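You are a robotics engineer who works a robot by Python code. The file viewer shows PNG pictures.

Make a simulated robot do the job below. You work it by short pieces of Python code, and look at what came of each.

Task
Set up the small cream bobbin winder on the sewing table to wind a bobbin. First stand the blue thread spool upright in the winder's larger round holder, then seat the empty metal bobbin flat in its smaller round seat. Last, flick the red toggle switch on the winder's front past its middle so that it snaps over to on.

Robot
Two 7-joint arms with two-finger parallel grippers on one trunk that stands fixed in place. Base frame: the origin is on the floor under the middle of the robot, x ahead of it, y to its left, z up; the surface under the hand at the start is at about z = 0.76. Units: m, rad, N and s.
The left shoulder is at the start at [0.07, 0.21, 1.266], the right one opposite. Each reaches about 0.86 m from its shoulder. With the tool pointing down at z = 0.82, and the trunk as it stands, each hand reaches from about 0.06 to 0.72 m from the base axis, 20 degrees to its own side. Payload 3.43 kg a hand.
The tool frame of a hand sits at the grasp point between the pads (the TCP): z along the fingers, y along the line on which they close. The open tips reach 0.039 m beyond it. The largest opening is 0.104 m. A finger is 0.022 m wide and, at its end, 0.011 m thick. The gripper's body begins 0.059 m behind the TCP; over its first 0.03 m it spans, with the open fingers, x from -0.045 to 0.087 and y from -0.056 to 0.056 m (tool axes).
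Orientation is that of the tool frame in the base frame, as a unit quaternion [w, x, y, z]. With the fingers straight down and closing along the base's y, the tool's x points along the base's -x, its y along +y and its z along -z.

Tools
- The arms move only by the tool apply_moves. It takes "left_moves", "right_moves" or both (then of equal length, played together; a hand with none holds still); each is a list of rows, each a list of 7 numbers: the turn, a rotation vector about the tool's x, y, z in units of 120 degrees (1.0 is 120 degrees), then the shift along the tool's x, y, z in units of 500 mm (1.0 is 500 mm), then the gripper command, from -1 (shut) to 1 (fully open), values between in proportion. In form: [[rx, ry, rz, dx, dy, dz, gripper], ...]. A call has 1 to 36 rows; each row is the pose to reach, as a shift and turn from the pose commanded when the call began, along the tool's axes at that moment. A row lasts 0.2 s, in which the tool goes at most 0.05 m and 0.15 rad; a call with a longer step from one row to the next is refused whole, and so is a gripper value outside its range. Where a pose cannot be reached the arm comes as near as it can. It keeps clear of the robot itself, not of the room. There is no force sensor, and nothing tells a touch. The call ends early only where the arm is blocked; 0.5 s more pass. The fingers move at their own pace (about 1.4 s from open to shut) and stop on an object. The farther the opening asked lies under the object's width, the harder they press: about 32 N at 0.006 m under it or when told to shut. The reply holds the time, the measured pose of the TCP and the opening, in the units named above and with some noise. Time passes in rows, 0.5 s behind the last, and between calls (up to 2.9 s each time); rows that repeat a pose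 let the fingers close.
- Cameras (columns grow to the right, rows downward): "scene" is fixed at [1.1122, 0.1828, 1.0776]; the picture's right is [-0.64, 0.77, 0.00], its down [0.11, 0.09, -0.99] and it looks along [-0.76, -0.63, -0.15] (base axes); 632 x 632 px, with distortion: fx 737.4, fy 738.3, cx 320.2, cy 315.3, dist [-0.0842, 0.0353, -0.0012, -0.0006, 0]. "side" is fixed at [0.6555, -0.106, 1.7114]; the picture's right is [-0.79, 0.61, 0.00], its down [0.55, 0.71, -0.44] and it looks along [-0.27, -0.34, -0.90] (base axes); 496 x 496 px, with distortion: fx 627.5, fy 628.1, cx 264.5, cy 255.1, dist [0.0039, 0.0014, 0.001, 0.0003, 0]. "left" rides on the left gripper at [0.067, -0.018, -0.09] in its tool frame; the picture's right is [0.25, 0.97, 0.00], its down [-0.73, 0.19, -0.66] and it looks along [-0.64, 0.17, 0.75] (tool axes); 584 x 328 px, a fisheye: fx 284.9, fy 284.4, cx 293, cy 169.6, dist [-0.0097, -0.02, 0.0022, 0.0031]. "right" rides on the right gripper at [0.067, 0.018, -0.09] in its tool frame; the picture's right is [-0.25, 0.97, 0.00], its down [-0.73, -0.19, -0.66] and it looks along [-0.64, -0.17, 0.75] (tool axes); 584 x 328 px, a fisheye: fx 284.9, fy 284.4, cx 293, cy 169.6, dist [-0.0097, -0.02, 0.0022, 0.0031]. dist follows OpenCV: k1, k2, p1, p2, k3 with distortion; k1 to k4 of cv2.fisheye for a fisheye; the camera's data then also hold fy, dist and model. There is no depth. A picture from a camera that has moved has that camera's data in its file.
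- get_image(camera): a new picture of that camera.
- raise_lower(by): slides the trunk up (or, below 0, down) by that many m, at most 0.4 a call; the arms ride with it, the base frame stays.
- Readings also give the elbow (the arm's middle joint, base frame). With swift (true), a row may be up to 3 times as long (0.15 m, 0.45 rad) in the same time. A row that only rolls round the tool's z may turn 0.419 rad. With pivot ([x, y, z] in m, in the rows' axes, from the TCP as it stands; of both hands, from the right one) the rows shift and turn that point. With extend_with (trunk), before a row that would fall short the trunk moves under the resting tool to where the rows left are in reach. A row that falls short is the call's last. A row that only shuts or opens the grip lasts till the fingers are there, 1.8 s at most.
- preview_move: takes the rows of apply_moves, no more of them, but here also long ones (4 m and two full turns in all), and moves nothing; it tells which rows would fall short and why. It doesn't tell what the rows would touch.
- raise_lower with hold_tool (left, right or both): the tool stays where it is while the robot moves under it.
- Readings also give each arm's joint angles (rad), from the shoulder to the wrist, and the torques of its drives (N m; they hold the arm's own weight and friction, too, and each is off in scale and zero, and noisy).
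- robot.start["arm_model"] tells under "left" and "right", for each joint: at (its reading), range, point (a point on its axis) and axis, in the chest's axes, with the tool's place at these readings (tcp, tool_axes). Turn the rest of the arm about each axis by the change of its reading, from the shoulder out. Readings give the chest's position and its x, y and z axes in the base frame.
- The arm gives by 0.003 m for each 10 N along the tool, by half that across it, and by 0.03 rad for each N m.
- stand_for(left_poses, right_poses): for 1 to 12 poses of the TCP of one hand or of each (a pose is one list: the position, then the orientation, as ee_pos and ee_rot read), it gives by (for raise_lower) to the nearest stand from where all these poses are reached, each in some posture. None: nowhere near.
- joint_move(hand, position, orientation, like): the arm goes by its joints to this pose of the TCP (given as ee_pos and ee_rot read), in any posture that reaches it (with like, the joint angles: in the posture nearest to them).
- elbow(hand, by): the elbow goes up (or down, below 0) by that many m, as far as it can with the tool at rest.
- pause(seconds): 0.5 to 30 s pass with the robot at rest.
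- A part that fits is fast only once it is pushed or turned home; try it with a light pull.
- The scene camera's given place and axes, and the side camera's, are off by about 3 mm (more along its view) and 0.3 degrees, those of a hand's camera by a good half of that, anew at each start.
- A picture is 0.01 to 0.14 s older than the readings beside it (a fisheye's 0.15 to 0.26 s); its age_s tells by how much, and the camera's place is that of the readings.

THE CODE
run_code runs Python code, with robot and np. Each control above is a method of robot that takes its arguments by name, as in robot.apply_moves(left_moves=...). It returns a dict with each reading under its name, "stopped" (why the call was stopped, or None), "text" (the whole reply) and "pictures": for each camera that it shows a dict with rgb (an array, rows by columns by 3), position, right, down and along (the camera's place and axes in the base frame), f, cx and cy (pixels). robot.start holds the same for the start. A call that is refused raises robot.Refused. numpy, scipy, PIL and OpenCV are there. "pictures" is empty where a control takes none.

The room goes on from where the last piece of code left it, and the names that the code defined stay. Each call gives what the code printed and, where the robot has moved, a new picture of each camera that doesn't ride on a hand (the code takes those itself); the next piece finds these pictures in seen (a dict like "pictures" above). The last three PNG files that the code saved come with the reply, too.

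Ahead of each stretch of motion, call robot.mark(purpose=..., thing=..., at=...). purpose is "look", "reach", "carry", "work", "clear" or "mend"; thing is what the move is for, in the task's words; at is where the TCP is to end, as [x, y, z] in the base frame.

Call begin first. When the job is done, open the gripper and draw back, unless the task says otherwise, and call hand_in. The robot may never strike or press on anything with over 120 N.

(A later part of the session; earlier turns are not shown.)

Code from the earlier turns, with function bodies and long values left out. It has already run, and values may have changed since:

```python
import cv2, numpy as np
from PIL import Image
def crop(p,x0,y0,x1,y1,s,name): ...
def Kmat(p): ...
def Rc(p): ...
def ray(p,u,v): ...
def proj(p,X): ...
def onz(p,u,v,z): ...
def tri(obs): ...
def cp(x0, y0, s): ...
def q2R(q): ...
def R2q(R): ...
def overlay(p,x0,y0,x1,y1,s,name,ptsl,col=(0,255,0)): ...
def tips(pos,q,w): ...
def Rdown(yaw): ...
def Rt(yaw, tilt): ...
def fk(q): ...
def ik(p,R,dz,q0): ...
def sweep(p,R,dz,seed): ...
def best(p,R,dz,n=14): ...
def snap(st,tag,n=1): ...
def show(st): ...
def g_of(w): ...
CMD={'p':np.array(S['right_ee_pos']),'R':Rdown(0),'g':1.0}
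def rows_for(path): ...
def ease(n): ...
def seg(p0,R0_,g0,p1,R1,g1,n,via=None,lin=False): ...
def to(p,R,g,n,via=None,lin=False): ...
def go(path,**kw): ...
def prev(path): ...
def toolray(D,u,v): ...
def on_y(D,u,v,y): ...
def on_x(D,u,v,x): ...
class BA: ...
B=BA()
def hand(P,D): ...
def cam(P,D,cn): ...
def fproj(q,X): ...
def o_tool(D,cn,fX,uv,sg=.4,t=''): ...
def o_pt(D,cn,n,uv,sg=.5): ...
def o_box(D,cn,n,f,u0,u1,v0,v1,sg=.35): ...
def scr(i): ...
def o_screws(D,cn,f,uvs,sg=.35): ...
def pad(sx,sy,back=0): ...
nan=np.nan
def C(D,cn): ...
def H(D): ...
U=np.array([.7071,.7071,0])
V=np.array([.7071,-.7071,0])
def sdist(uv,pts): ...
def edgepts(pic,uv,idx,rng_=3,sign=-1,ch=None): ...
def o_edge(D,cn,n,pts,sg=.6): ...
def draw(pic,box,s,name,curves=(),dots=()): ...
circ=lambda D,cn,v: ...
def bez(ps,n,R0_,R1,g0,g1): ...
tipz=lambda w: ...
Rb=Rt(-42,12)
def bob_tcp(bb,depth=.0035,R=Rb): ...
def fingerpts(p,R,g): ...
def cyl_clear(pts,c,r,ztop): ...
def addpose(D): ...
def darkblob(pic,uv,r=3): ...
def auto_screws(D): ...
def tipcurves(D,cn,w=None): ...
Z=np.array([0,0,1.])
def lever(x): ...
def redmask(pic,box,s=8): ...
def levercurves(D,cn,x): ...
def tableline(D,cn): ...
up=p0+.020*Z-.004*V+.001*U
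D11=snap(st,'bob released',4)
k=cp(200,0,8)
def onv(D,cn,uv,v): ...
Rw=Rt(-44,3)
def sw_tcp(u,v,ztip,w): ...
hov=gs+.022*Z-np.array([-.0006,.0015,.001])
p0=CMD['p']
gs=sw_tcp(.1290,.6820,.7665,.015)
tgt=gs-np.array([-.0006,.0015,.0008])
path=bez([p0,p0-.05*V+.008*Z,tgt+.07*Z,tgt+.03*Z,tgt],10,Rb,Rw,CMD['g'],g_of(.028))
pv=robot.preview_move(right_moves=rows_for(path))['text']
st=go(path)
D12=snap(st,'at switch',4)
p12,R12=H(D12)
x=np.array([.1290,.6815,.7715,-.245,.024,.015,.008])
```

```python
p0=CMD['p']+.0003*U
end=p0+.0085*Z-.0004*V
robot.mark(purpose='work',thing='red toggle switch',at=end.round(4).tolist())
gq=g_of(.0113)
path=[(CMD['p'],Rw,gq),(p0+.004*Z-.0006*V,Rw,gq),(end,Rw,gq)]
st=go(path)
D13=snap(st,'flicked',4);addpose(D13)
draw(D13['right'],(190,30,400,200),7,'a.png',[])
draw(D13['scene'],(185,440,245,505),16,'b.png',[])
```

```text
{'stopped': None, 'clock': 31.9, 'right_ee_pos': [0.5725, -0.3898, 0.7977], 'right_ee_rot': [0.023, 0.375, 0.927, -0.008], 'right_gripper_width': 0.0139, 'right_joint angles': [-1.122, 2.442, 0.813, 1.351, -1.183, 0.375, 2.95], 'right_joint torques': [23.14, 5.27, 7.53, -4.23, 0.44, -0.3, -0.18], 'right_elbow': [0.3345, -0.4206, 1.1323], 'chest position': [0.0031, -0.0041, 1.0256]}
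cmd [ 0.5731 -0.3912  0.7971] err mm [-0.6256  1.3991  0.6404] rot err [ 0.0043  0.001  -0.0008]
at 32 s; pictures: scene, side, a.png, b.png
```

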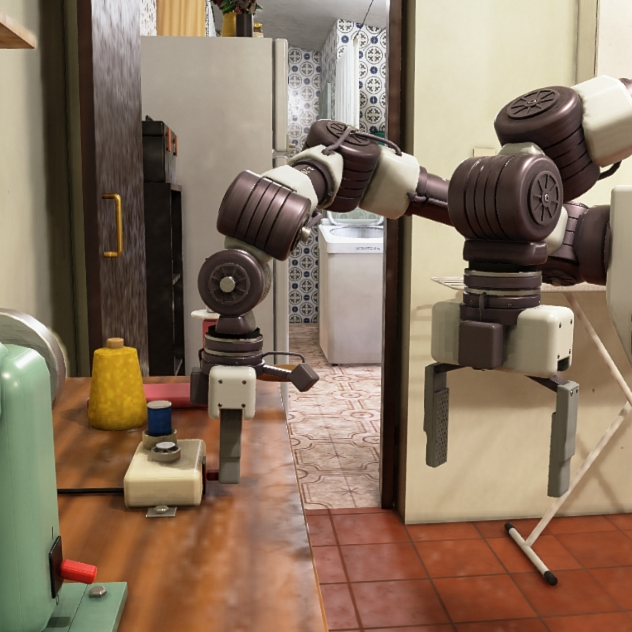

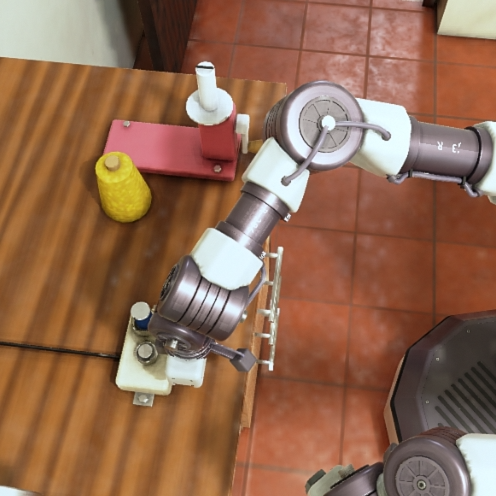

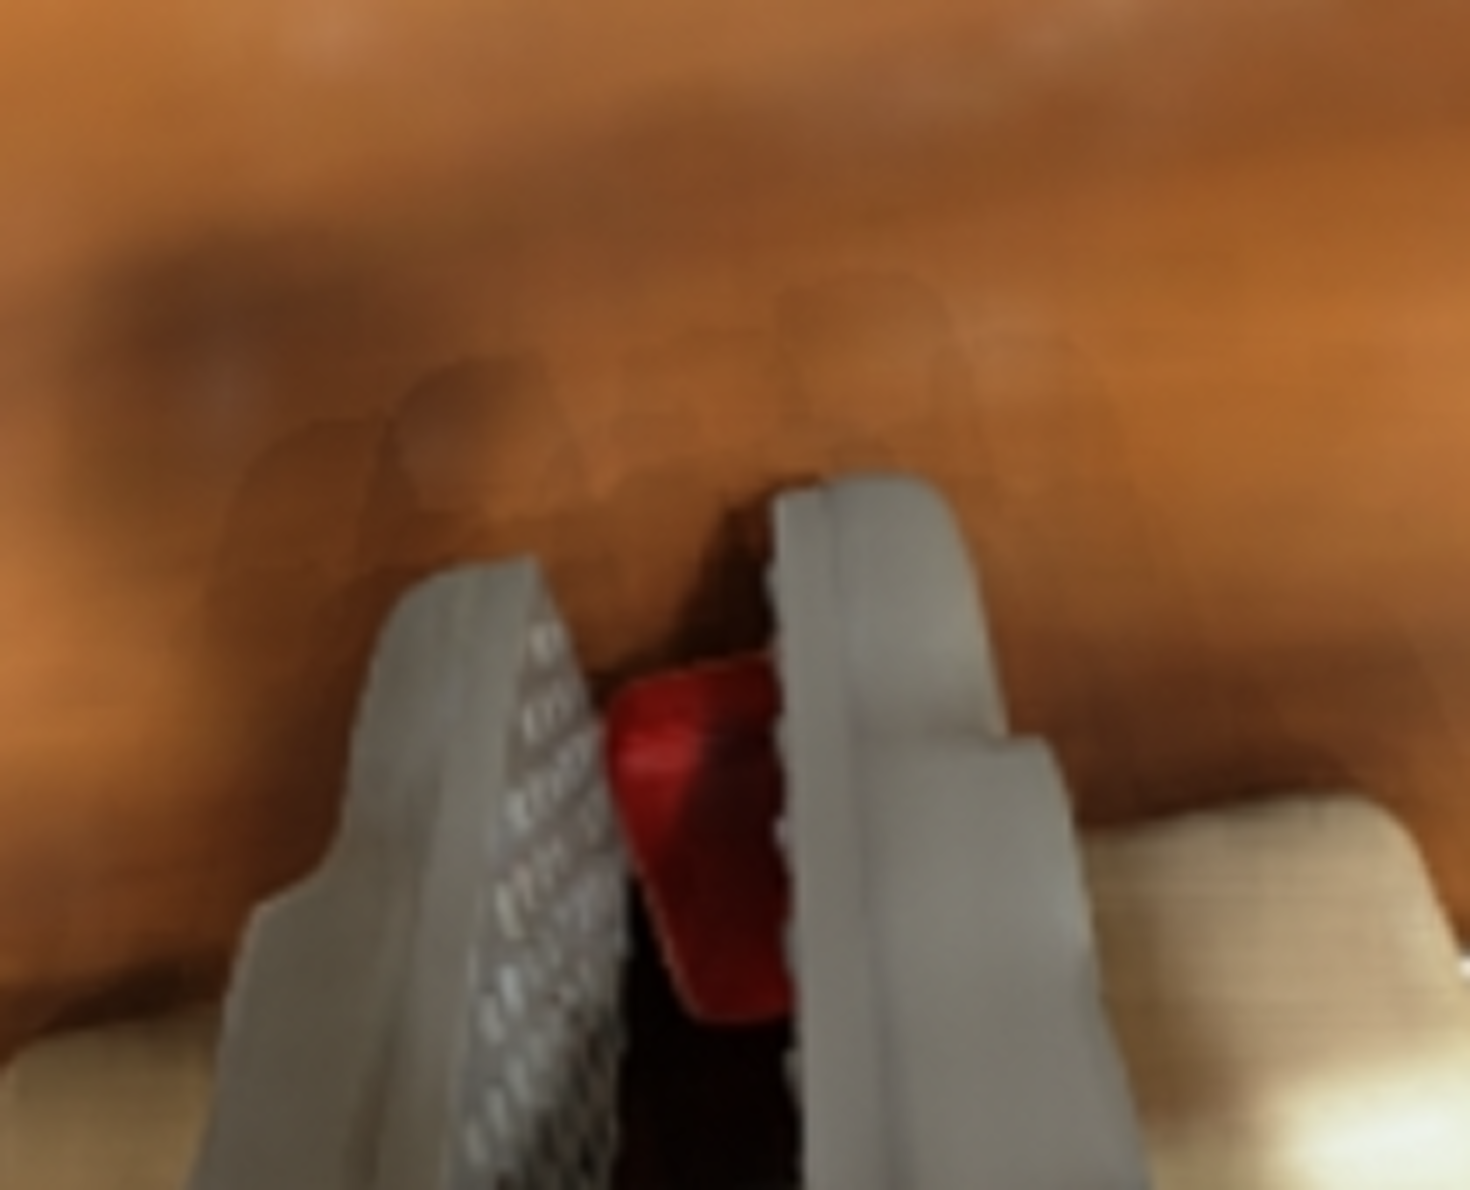

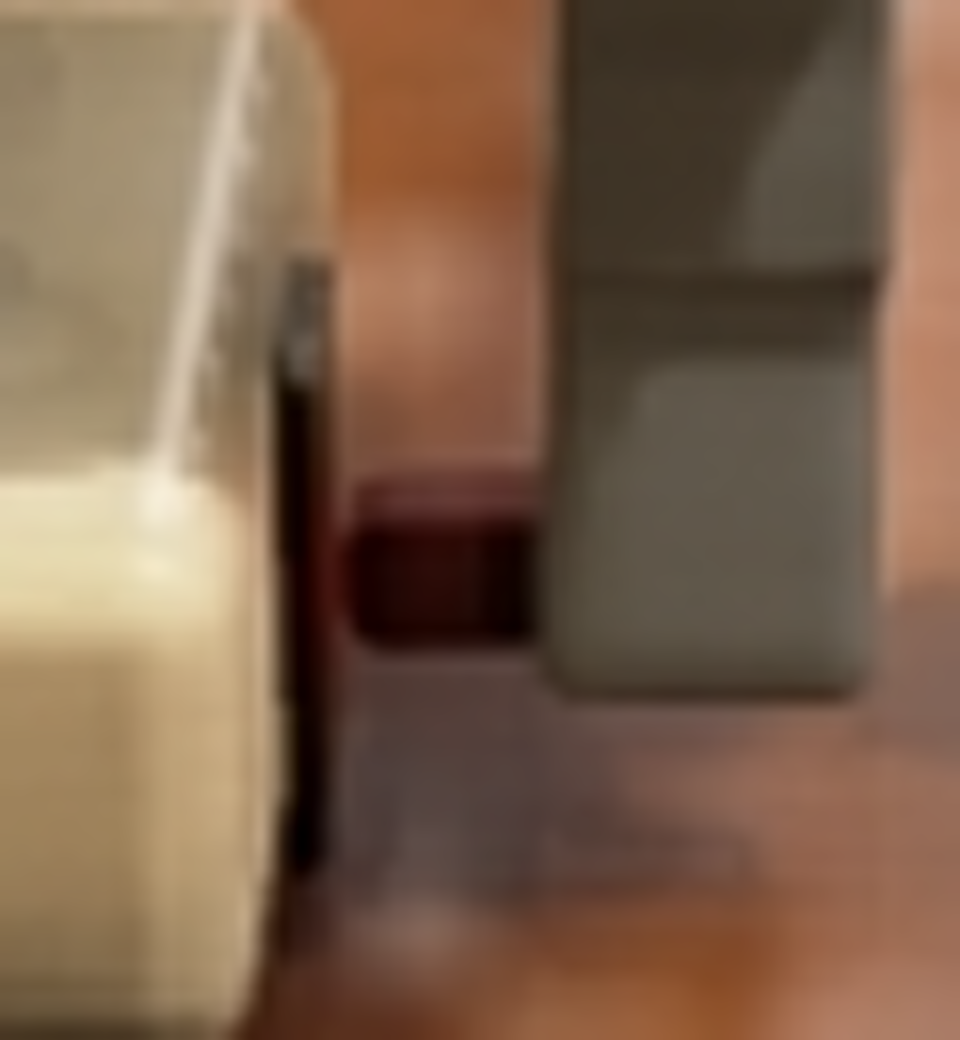

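```python
end=CMD['p']+.0050*Z+.0003*V
robot.mark(purpose='work',thing='red toggle switch',at=end.round(4).tolist())
st=go([(end,Rw,gq)])
D14=snap(st,'flicked2',4);addpose(D14)
draw(D14['right'],(190,30,400,200),7,'a.png',[])
draw(D14['scene'],(185,440,245,505),16,'b.png',[])
```

```text
{'stopped': None, 'clock': 32.6, 'right_ee_pos': [0.5731, -0.3878, 0.8028], 'right_ee_rot': [0.025, 0.376, 0.926, -0.008], 'right_gripper_width': 0.0139, 'right_joint angles': [-1.11, 2.438, 0.813, 1.354, -1.189, 0.38, 2.948], 'right_joint torques': [21.51, 4.84, 6.51, -4.09, -0.22, -0.18, -0.13], 'right_elbow': [0.3364, -0.422, 1.134], 'chest position': [0.0033, -0.0041, 1.0256]}
cmd [ 0.5733 -0.3914  0.8021] err mm [-0.2377  3.6112  0.7404] rot err [ 0.0029 -0.0028 -0.0034]
at 34 s; pictures: scene, side, a.png, b.png
```

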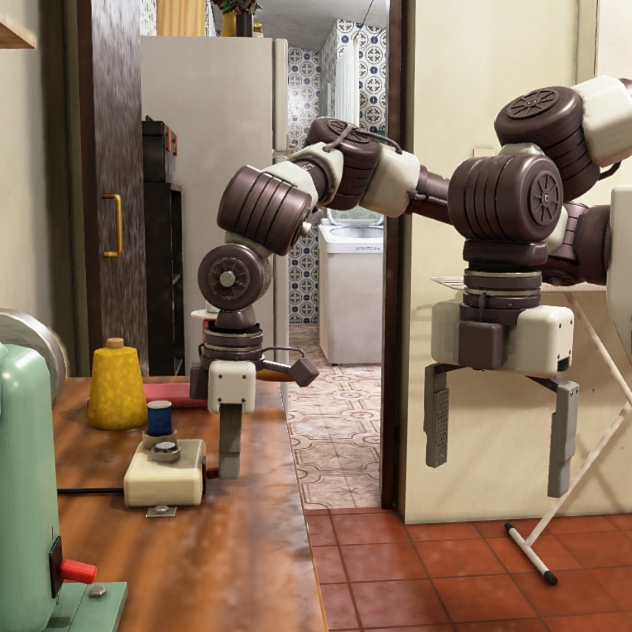

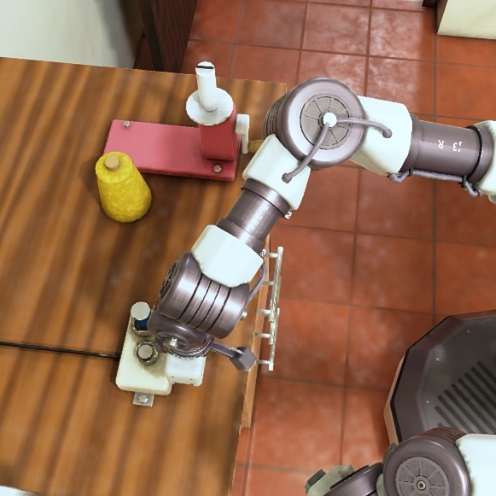

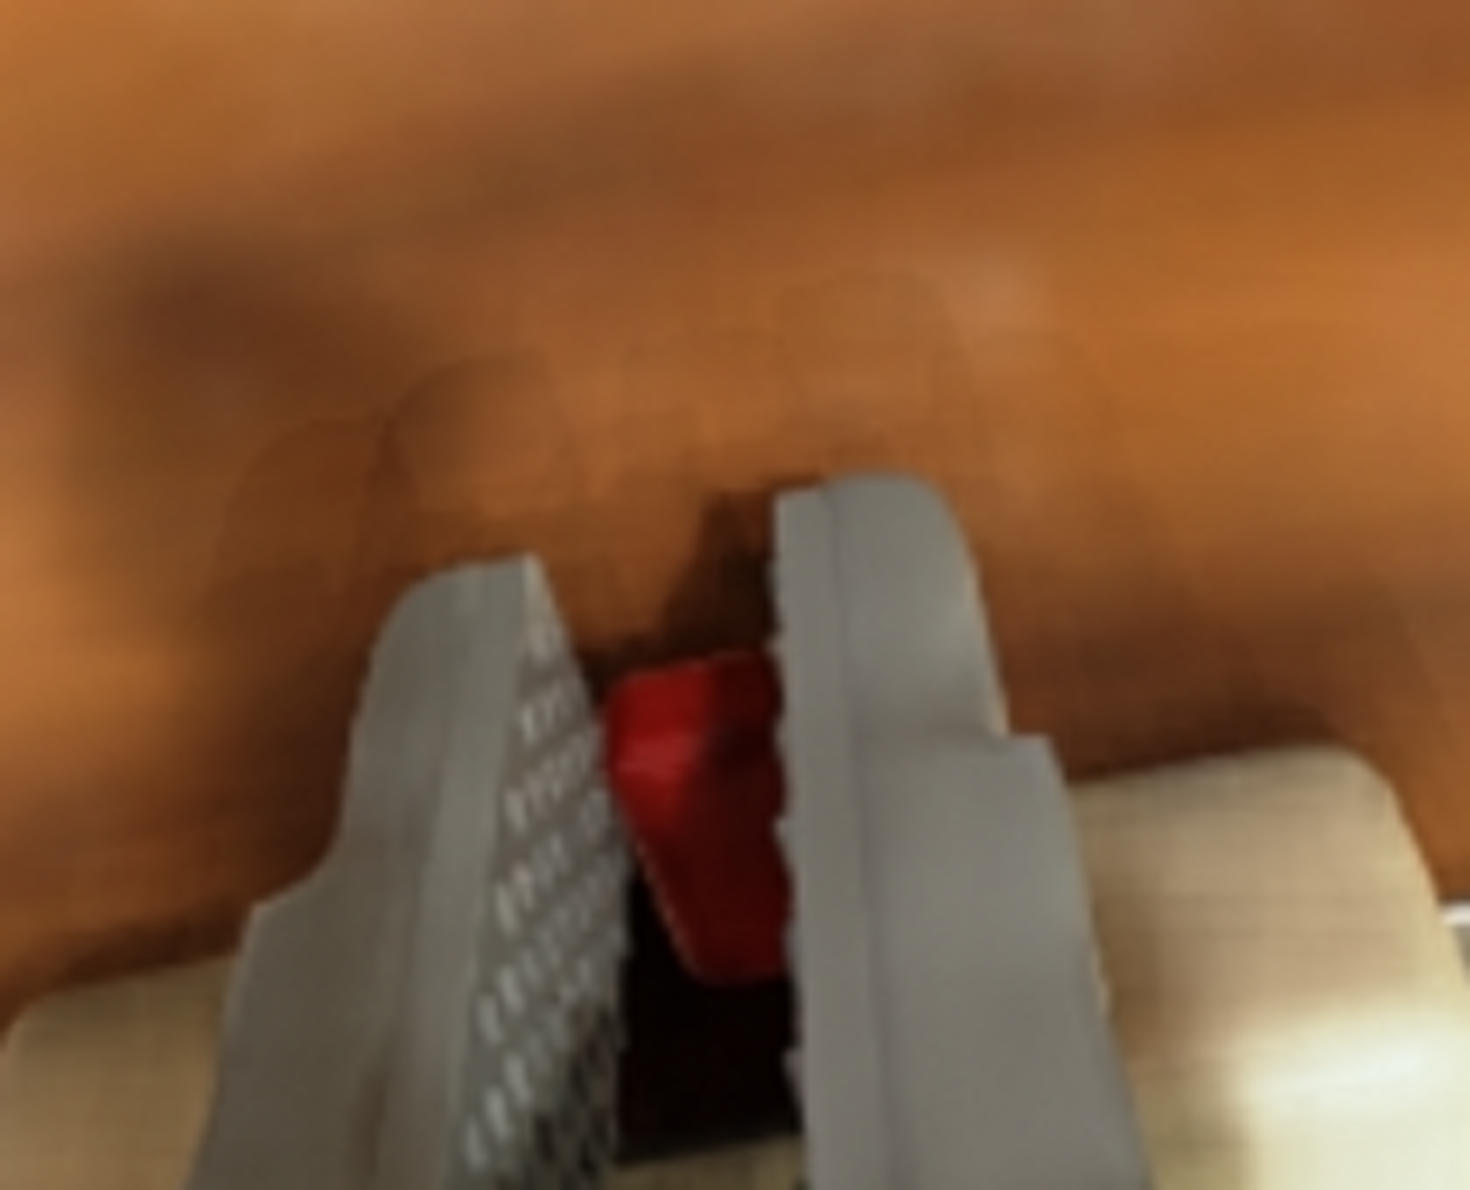

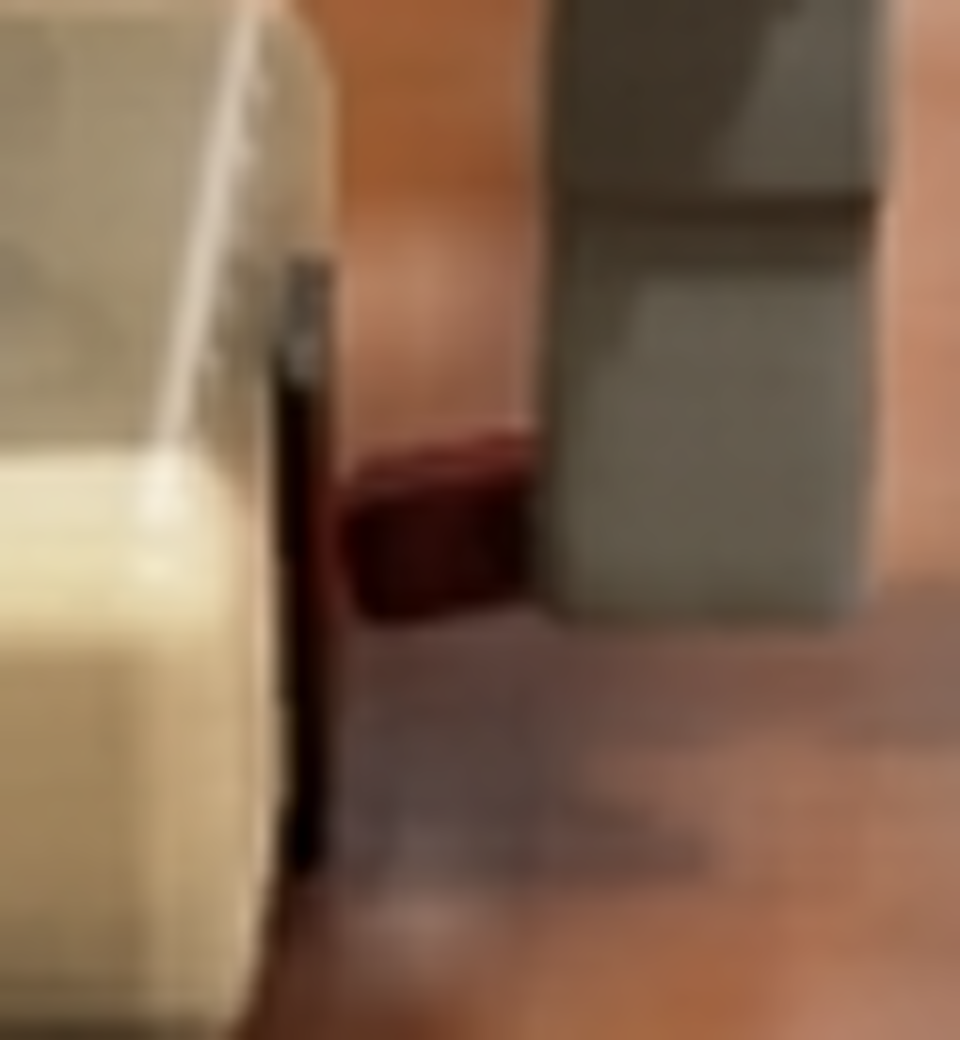

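```python
away=np.array([0.545,-0.385,0.92])
robot.mark(purpose='clear',thing='red toggle switch',at=away.tolist())
st=go([(CMD['p'],Rw,g_of(.028))])
D15=snap(st,'let go',4);addpose(D15)
def lev_at(deg,piv_v=.7115,piv_z=.7788,Lr=.031):
    th=np.radians(deg);return np.array([.129,piv_v-Lr*np.cos(th),piv_z+Lr*np.sin(th),th,.024,.014,.008])
draw(D15['right'],(190,30,400,200),7,'a.png',levercurves(D15,'right',lev_at(14)))
draw(D15['scene'],(185,440,245,505),16,'b.png',levercurves(D15,'scene',lev_at(14)))
```

```text
{'stopped': None, 'clock': 34.3, 'right_ee_pos': [0.5715, -0.3894, 0.8038], 'right_ee_rot': [0.023, 0.375, 0.927, -0.006], 'right_gripper_width': 0.028, 'right_joint angles': [-1.108, 2.438, 0.813, 1.356, -1.19, 0.38, 2.946], 'right_joint torques': [19.64, 5.47, 6.29, -3.92, 0.13, 0.07, -0.02], 'right_elbow': [0.3349, -0.4187, 1.1363], 'chest position': [0.0029, -0.004, 1.0256]}
cmd [ 0.5733 -0.3914  0.8021] err mm [-1.8377  2.0112  1.7404] rot err [ 0.008  -0.0005 -0.0007]
at 35 s; pictures: scene, side, a.png, b.png
```

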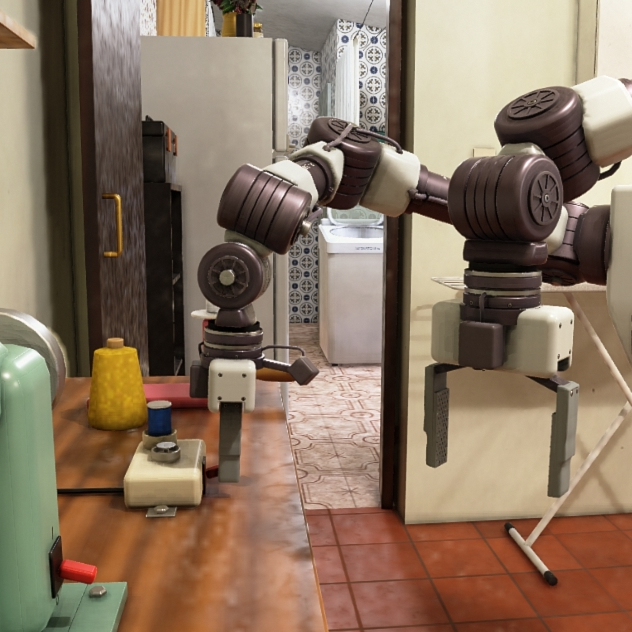

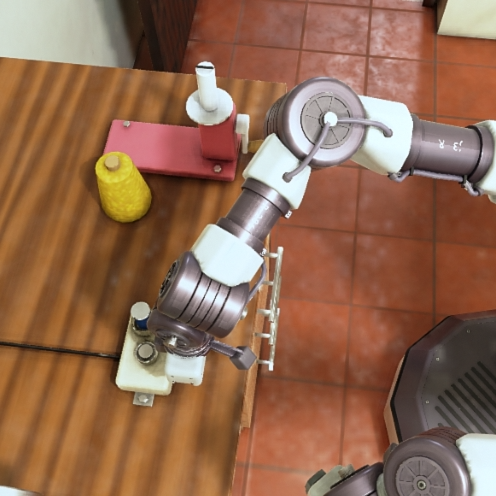

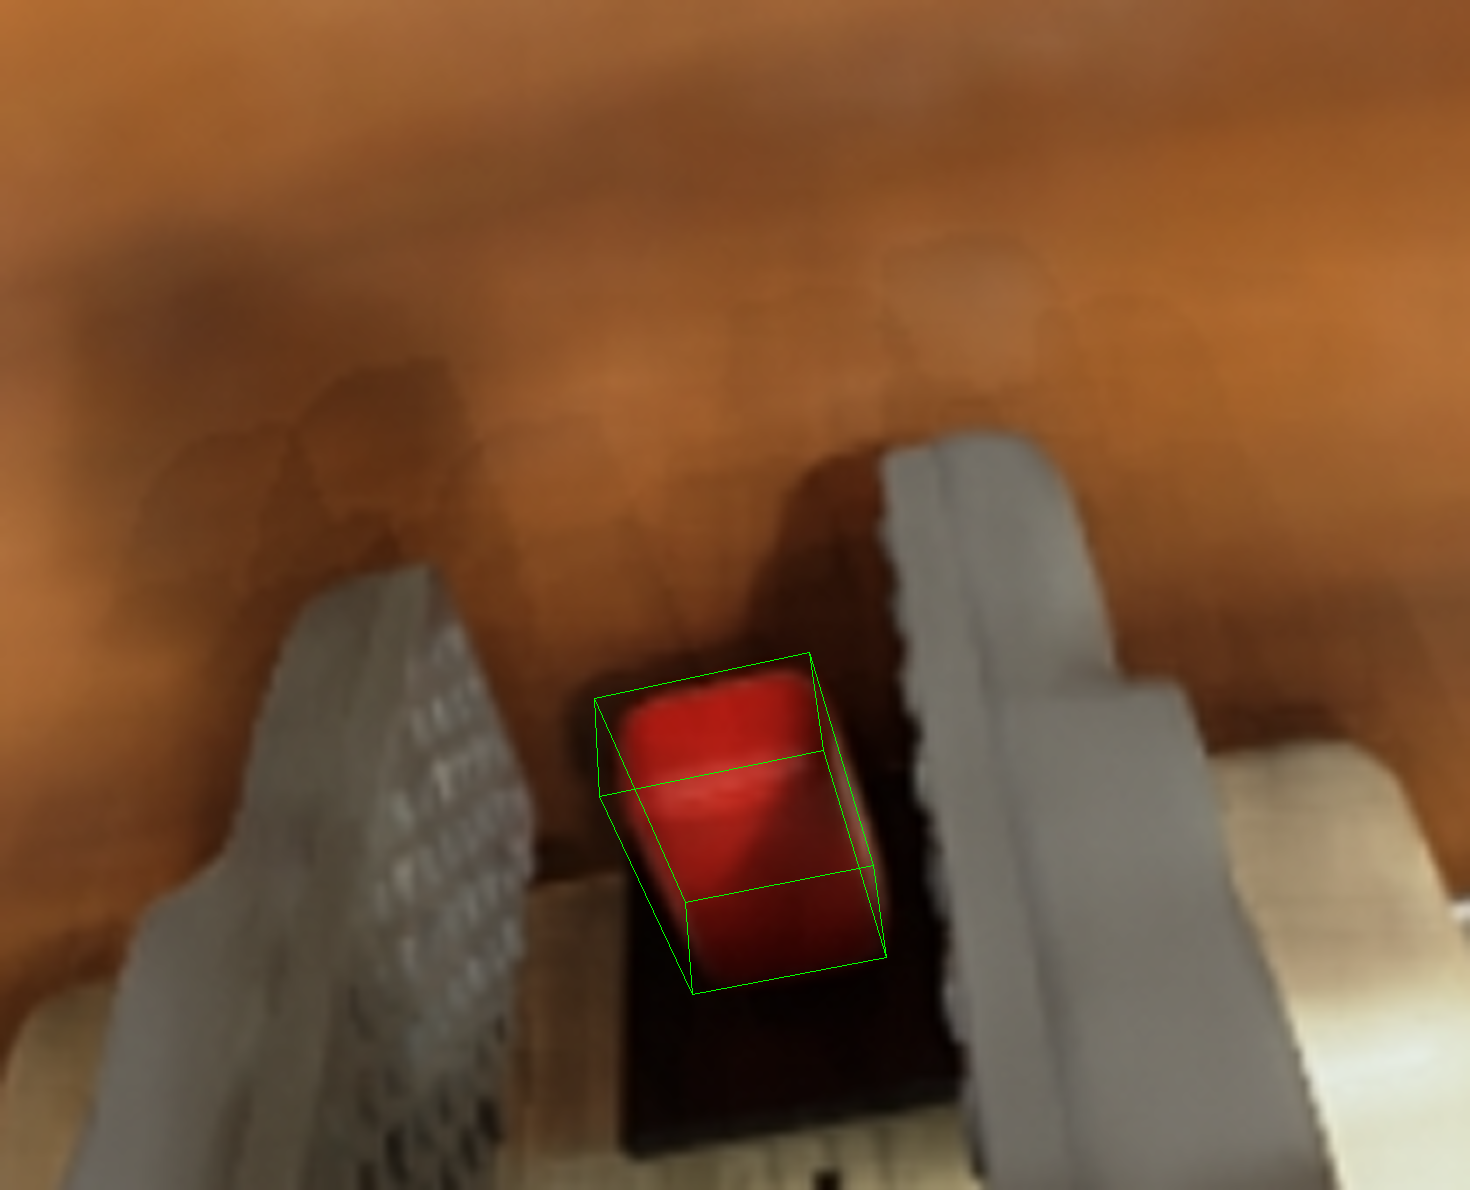

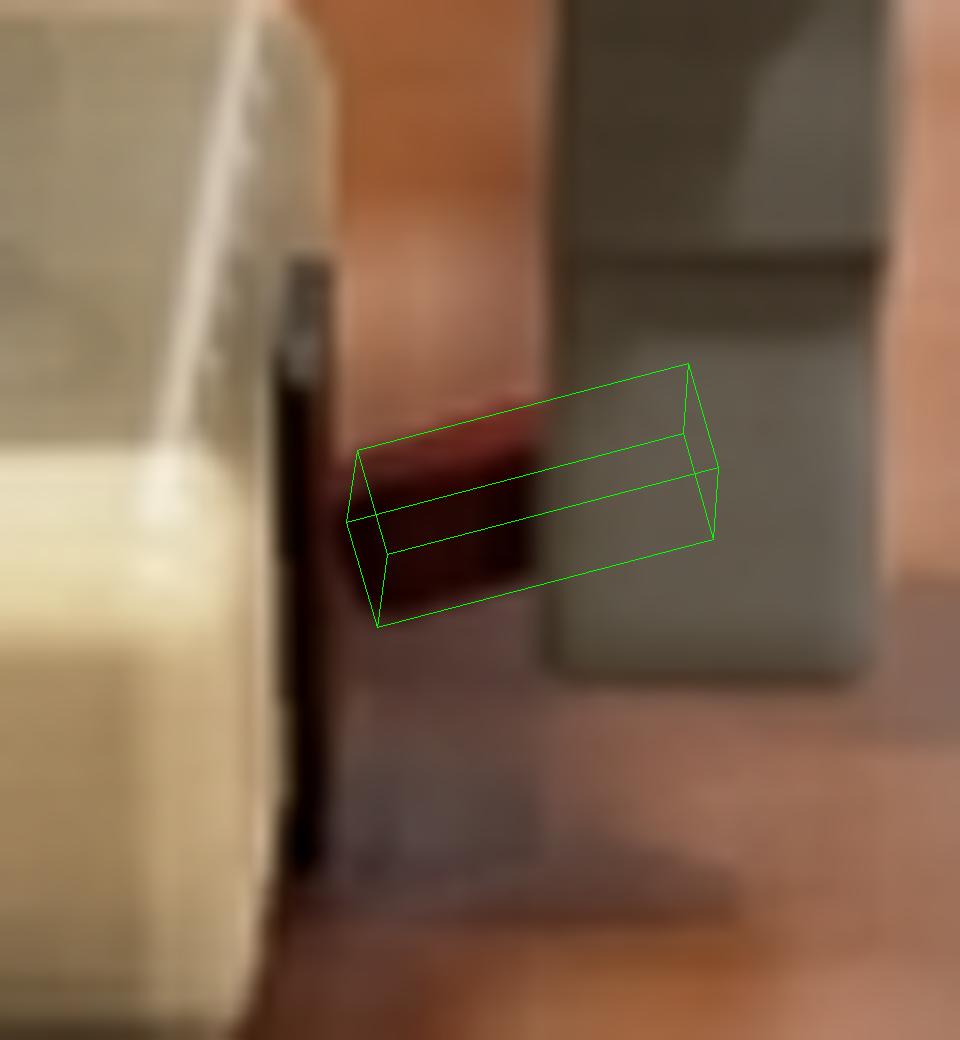

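```python
away=np.array([0.525,-0.375,0.93])
robot.mark(purpose='clear',thing='red toggle switch',at=away.tolist())
p0=CMD['p']
path=bez([p0,p0+.06*Z-.015*V,away],8,Rw,Rt(-36,3),CMD['g'],1.0)
pv=robot.preview_move(right_moves=rows_for(path))['text'];print(pv)
assert pv.startswith('every row')
st=go(path)
D16=snap(st,'end',4)
Image.fromarray(D16['right']['rgb']).resize((1752,984),Image.BICUBIC).save('a.png')
crop(D16['scene'],85,385,240,525,8,'b.png')
crop(D16['side'],95,280,215,415,7,'c.png')
```

```text
every row is in reach
{'stopped': None, 'clock': 37.5, 'right_ee_pos': [0.5242, -0.3734, 0.9317], 'right_ee_rot': [0.027, 0.307, 0.951, -0.01], 'right_gripper_width': 0.104, 'right_joint angles': [-0.745, 2.438, 0.737, 1.557, -1.34, 0.539, 2.864], 'right_joint torques': [16.53, 8.02, 6.49, -4.58, -0.06, 0.14, -0.01], 'right_elbow': [0.2767, -0.4228, 1.2192], 'chest position': [0.0027, -0.0039, 1.0251]}
cmd [ 0.525 -0.375  0.93 ] err mm [-0.8  1.6  1.7] rot err [-0.005  -0.0028  0.0037]
at 39 s; pictures: scene, side, a.png, b.png, c.png
```

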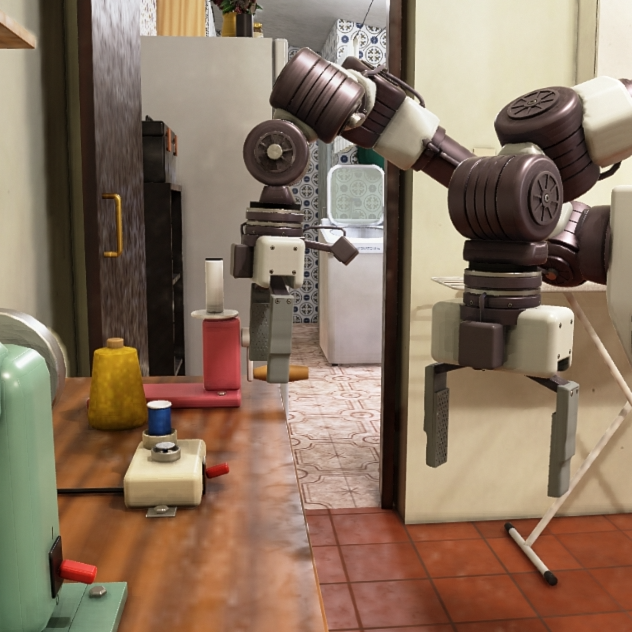

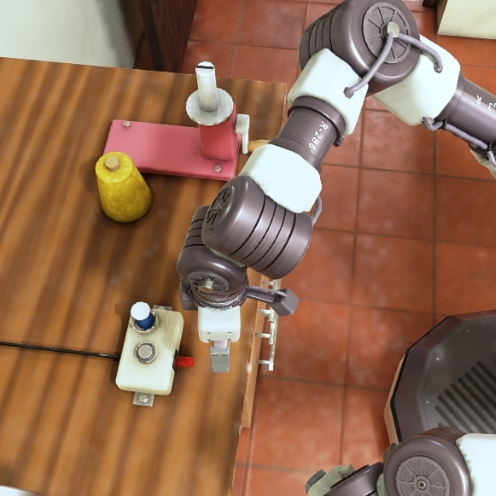

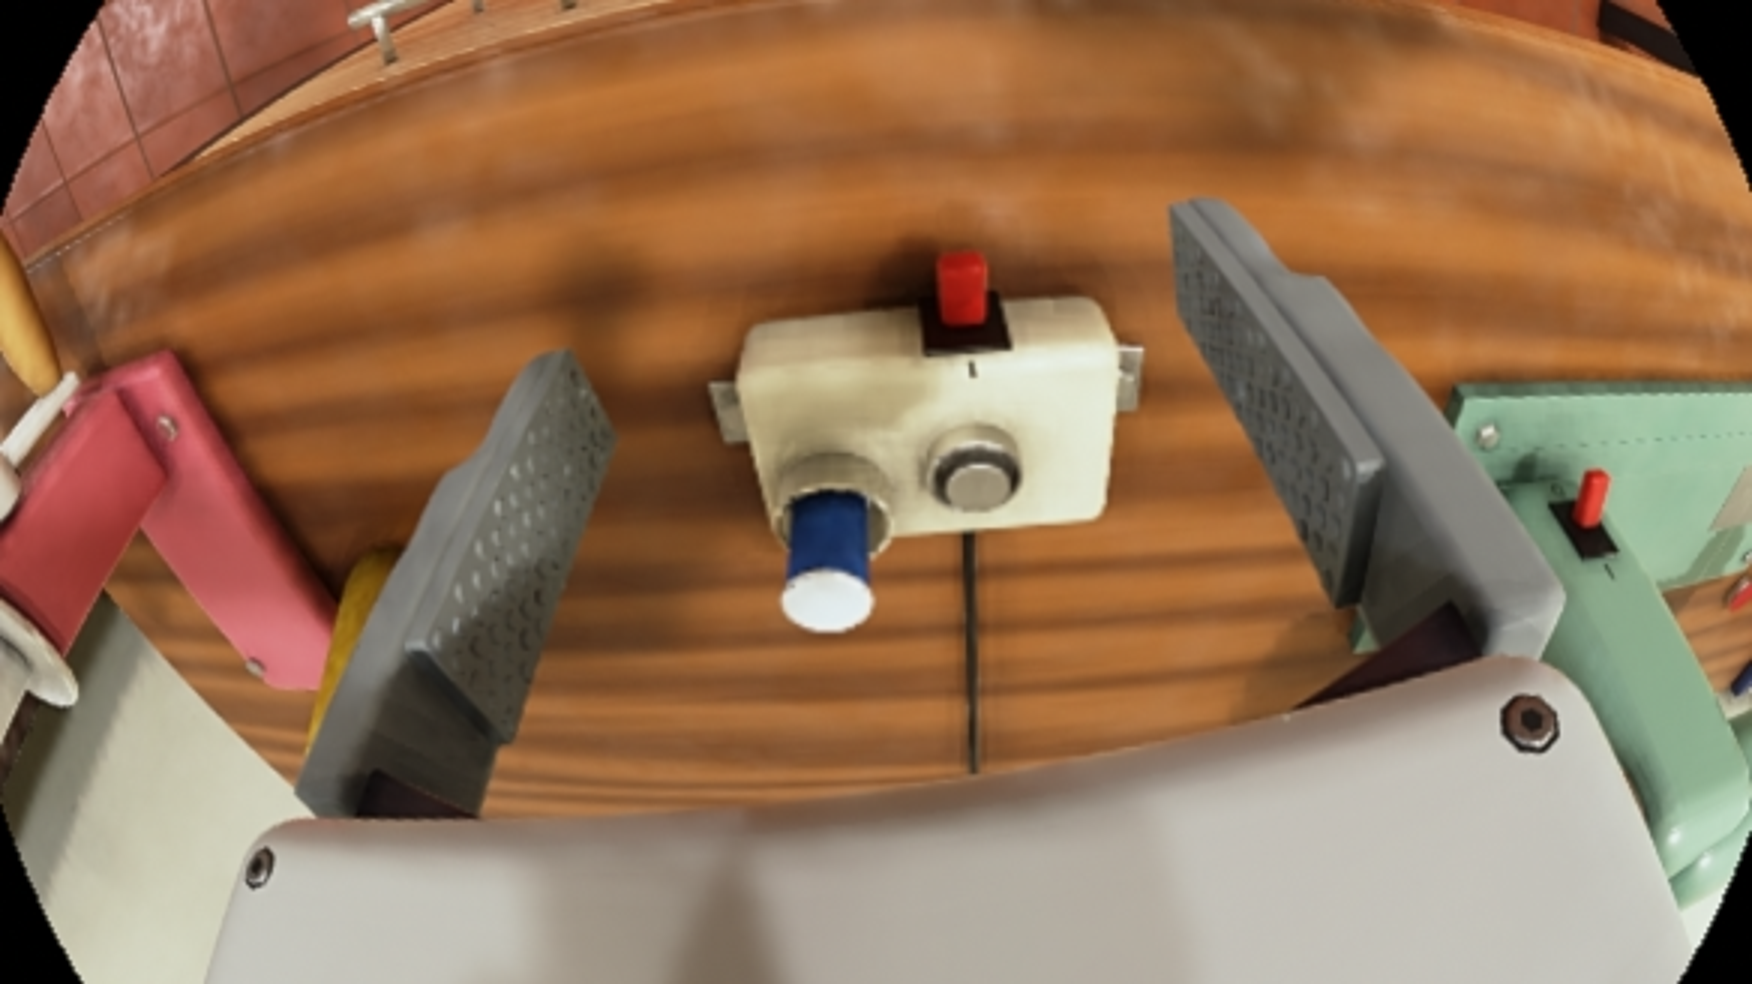

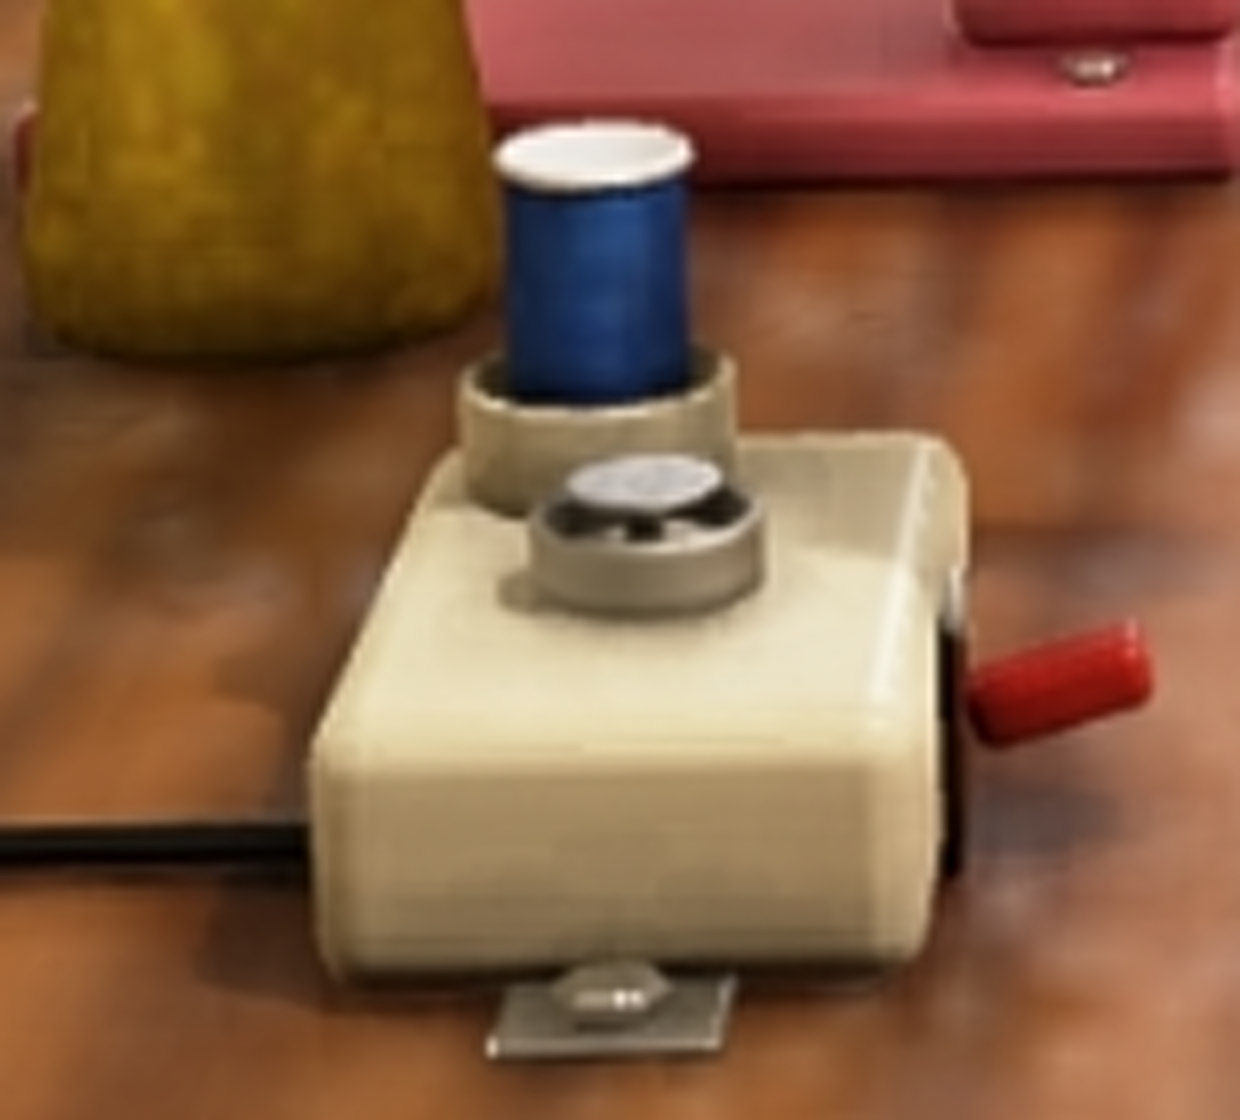

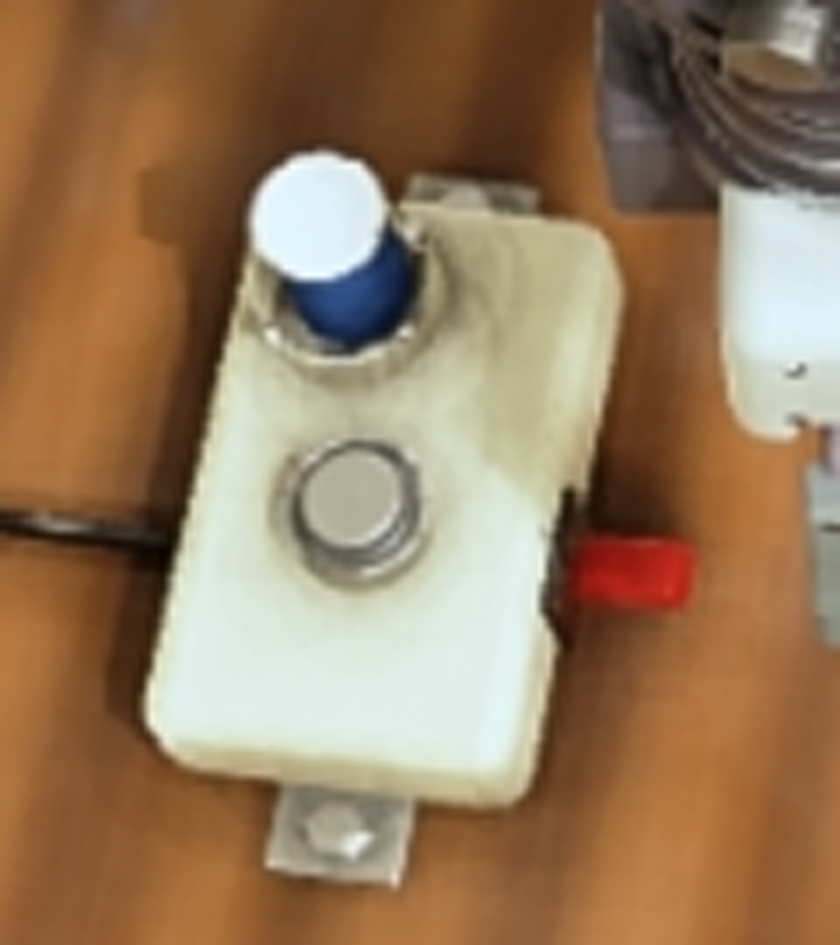

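Request:
hand_in()

```text
Handed in.
```

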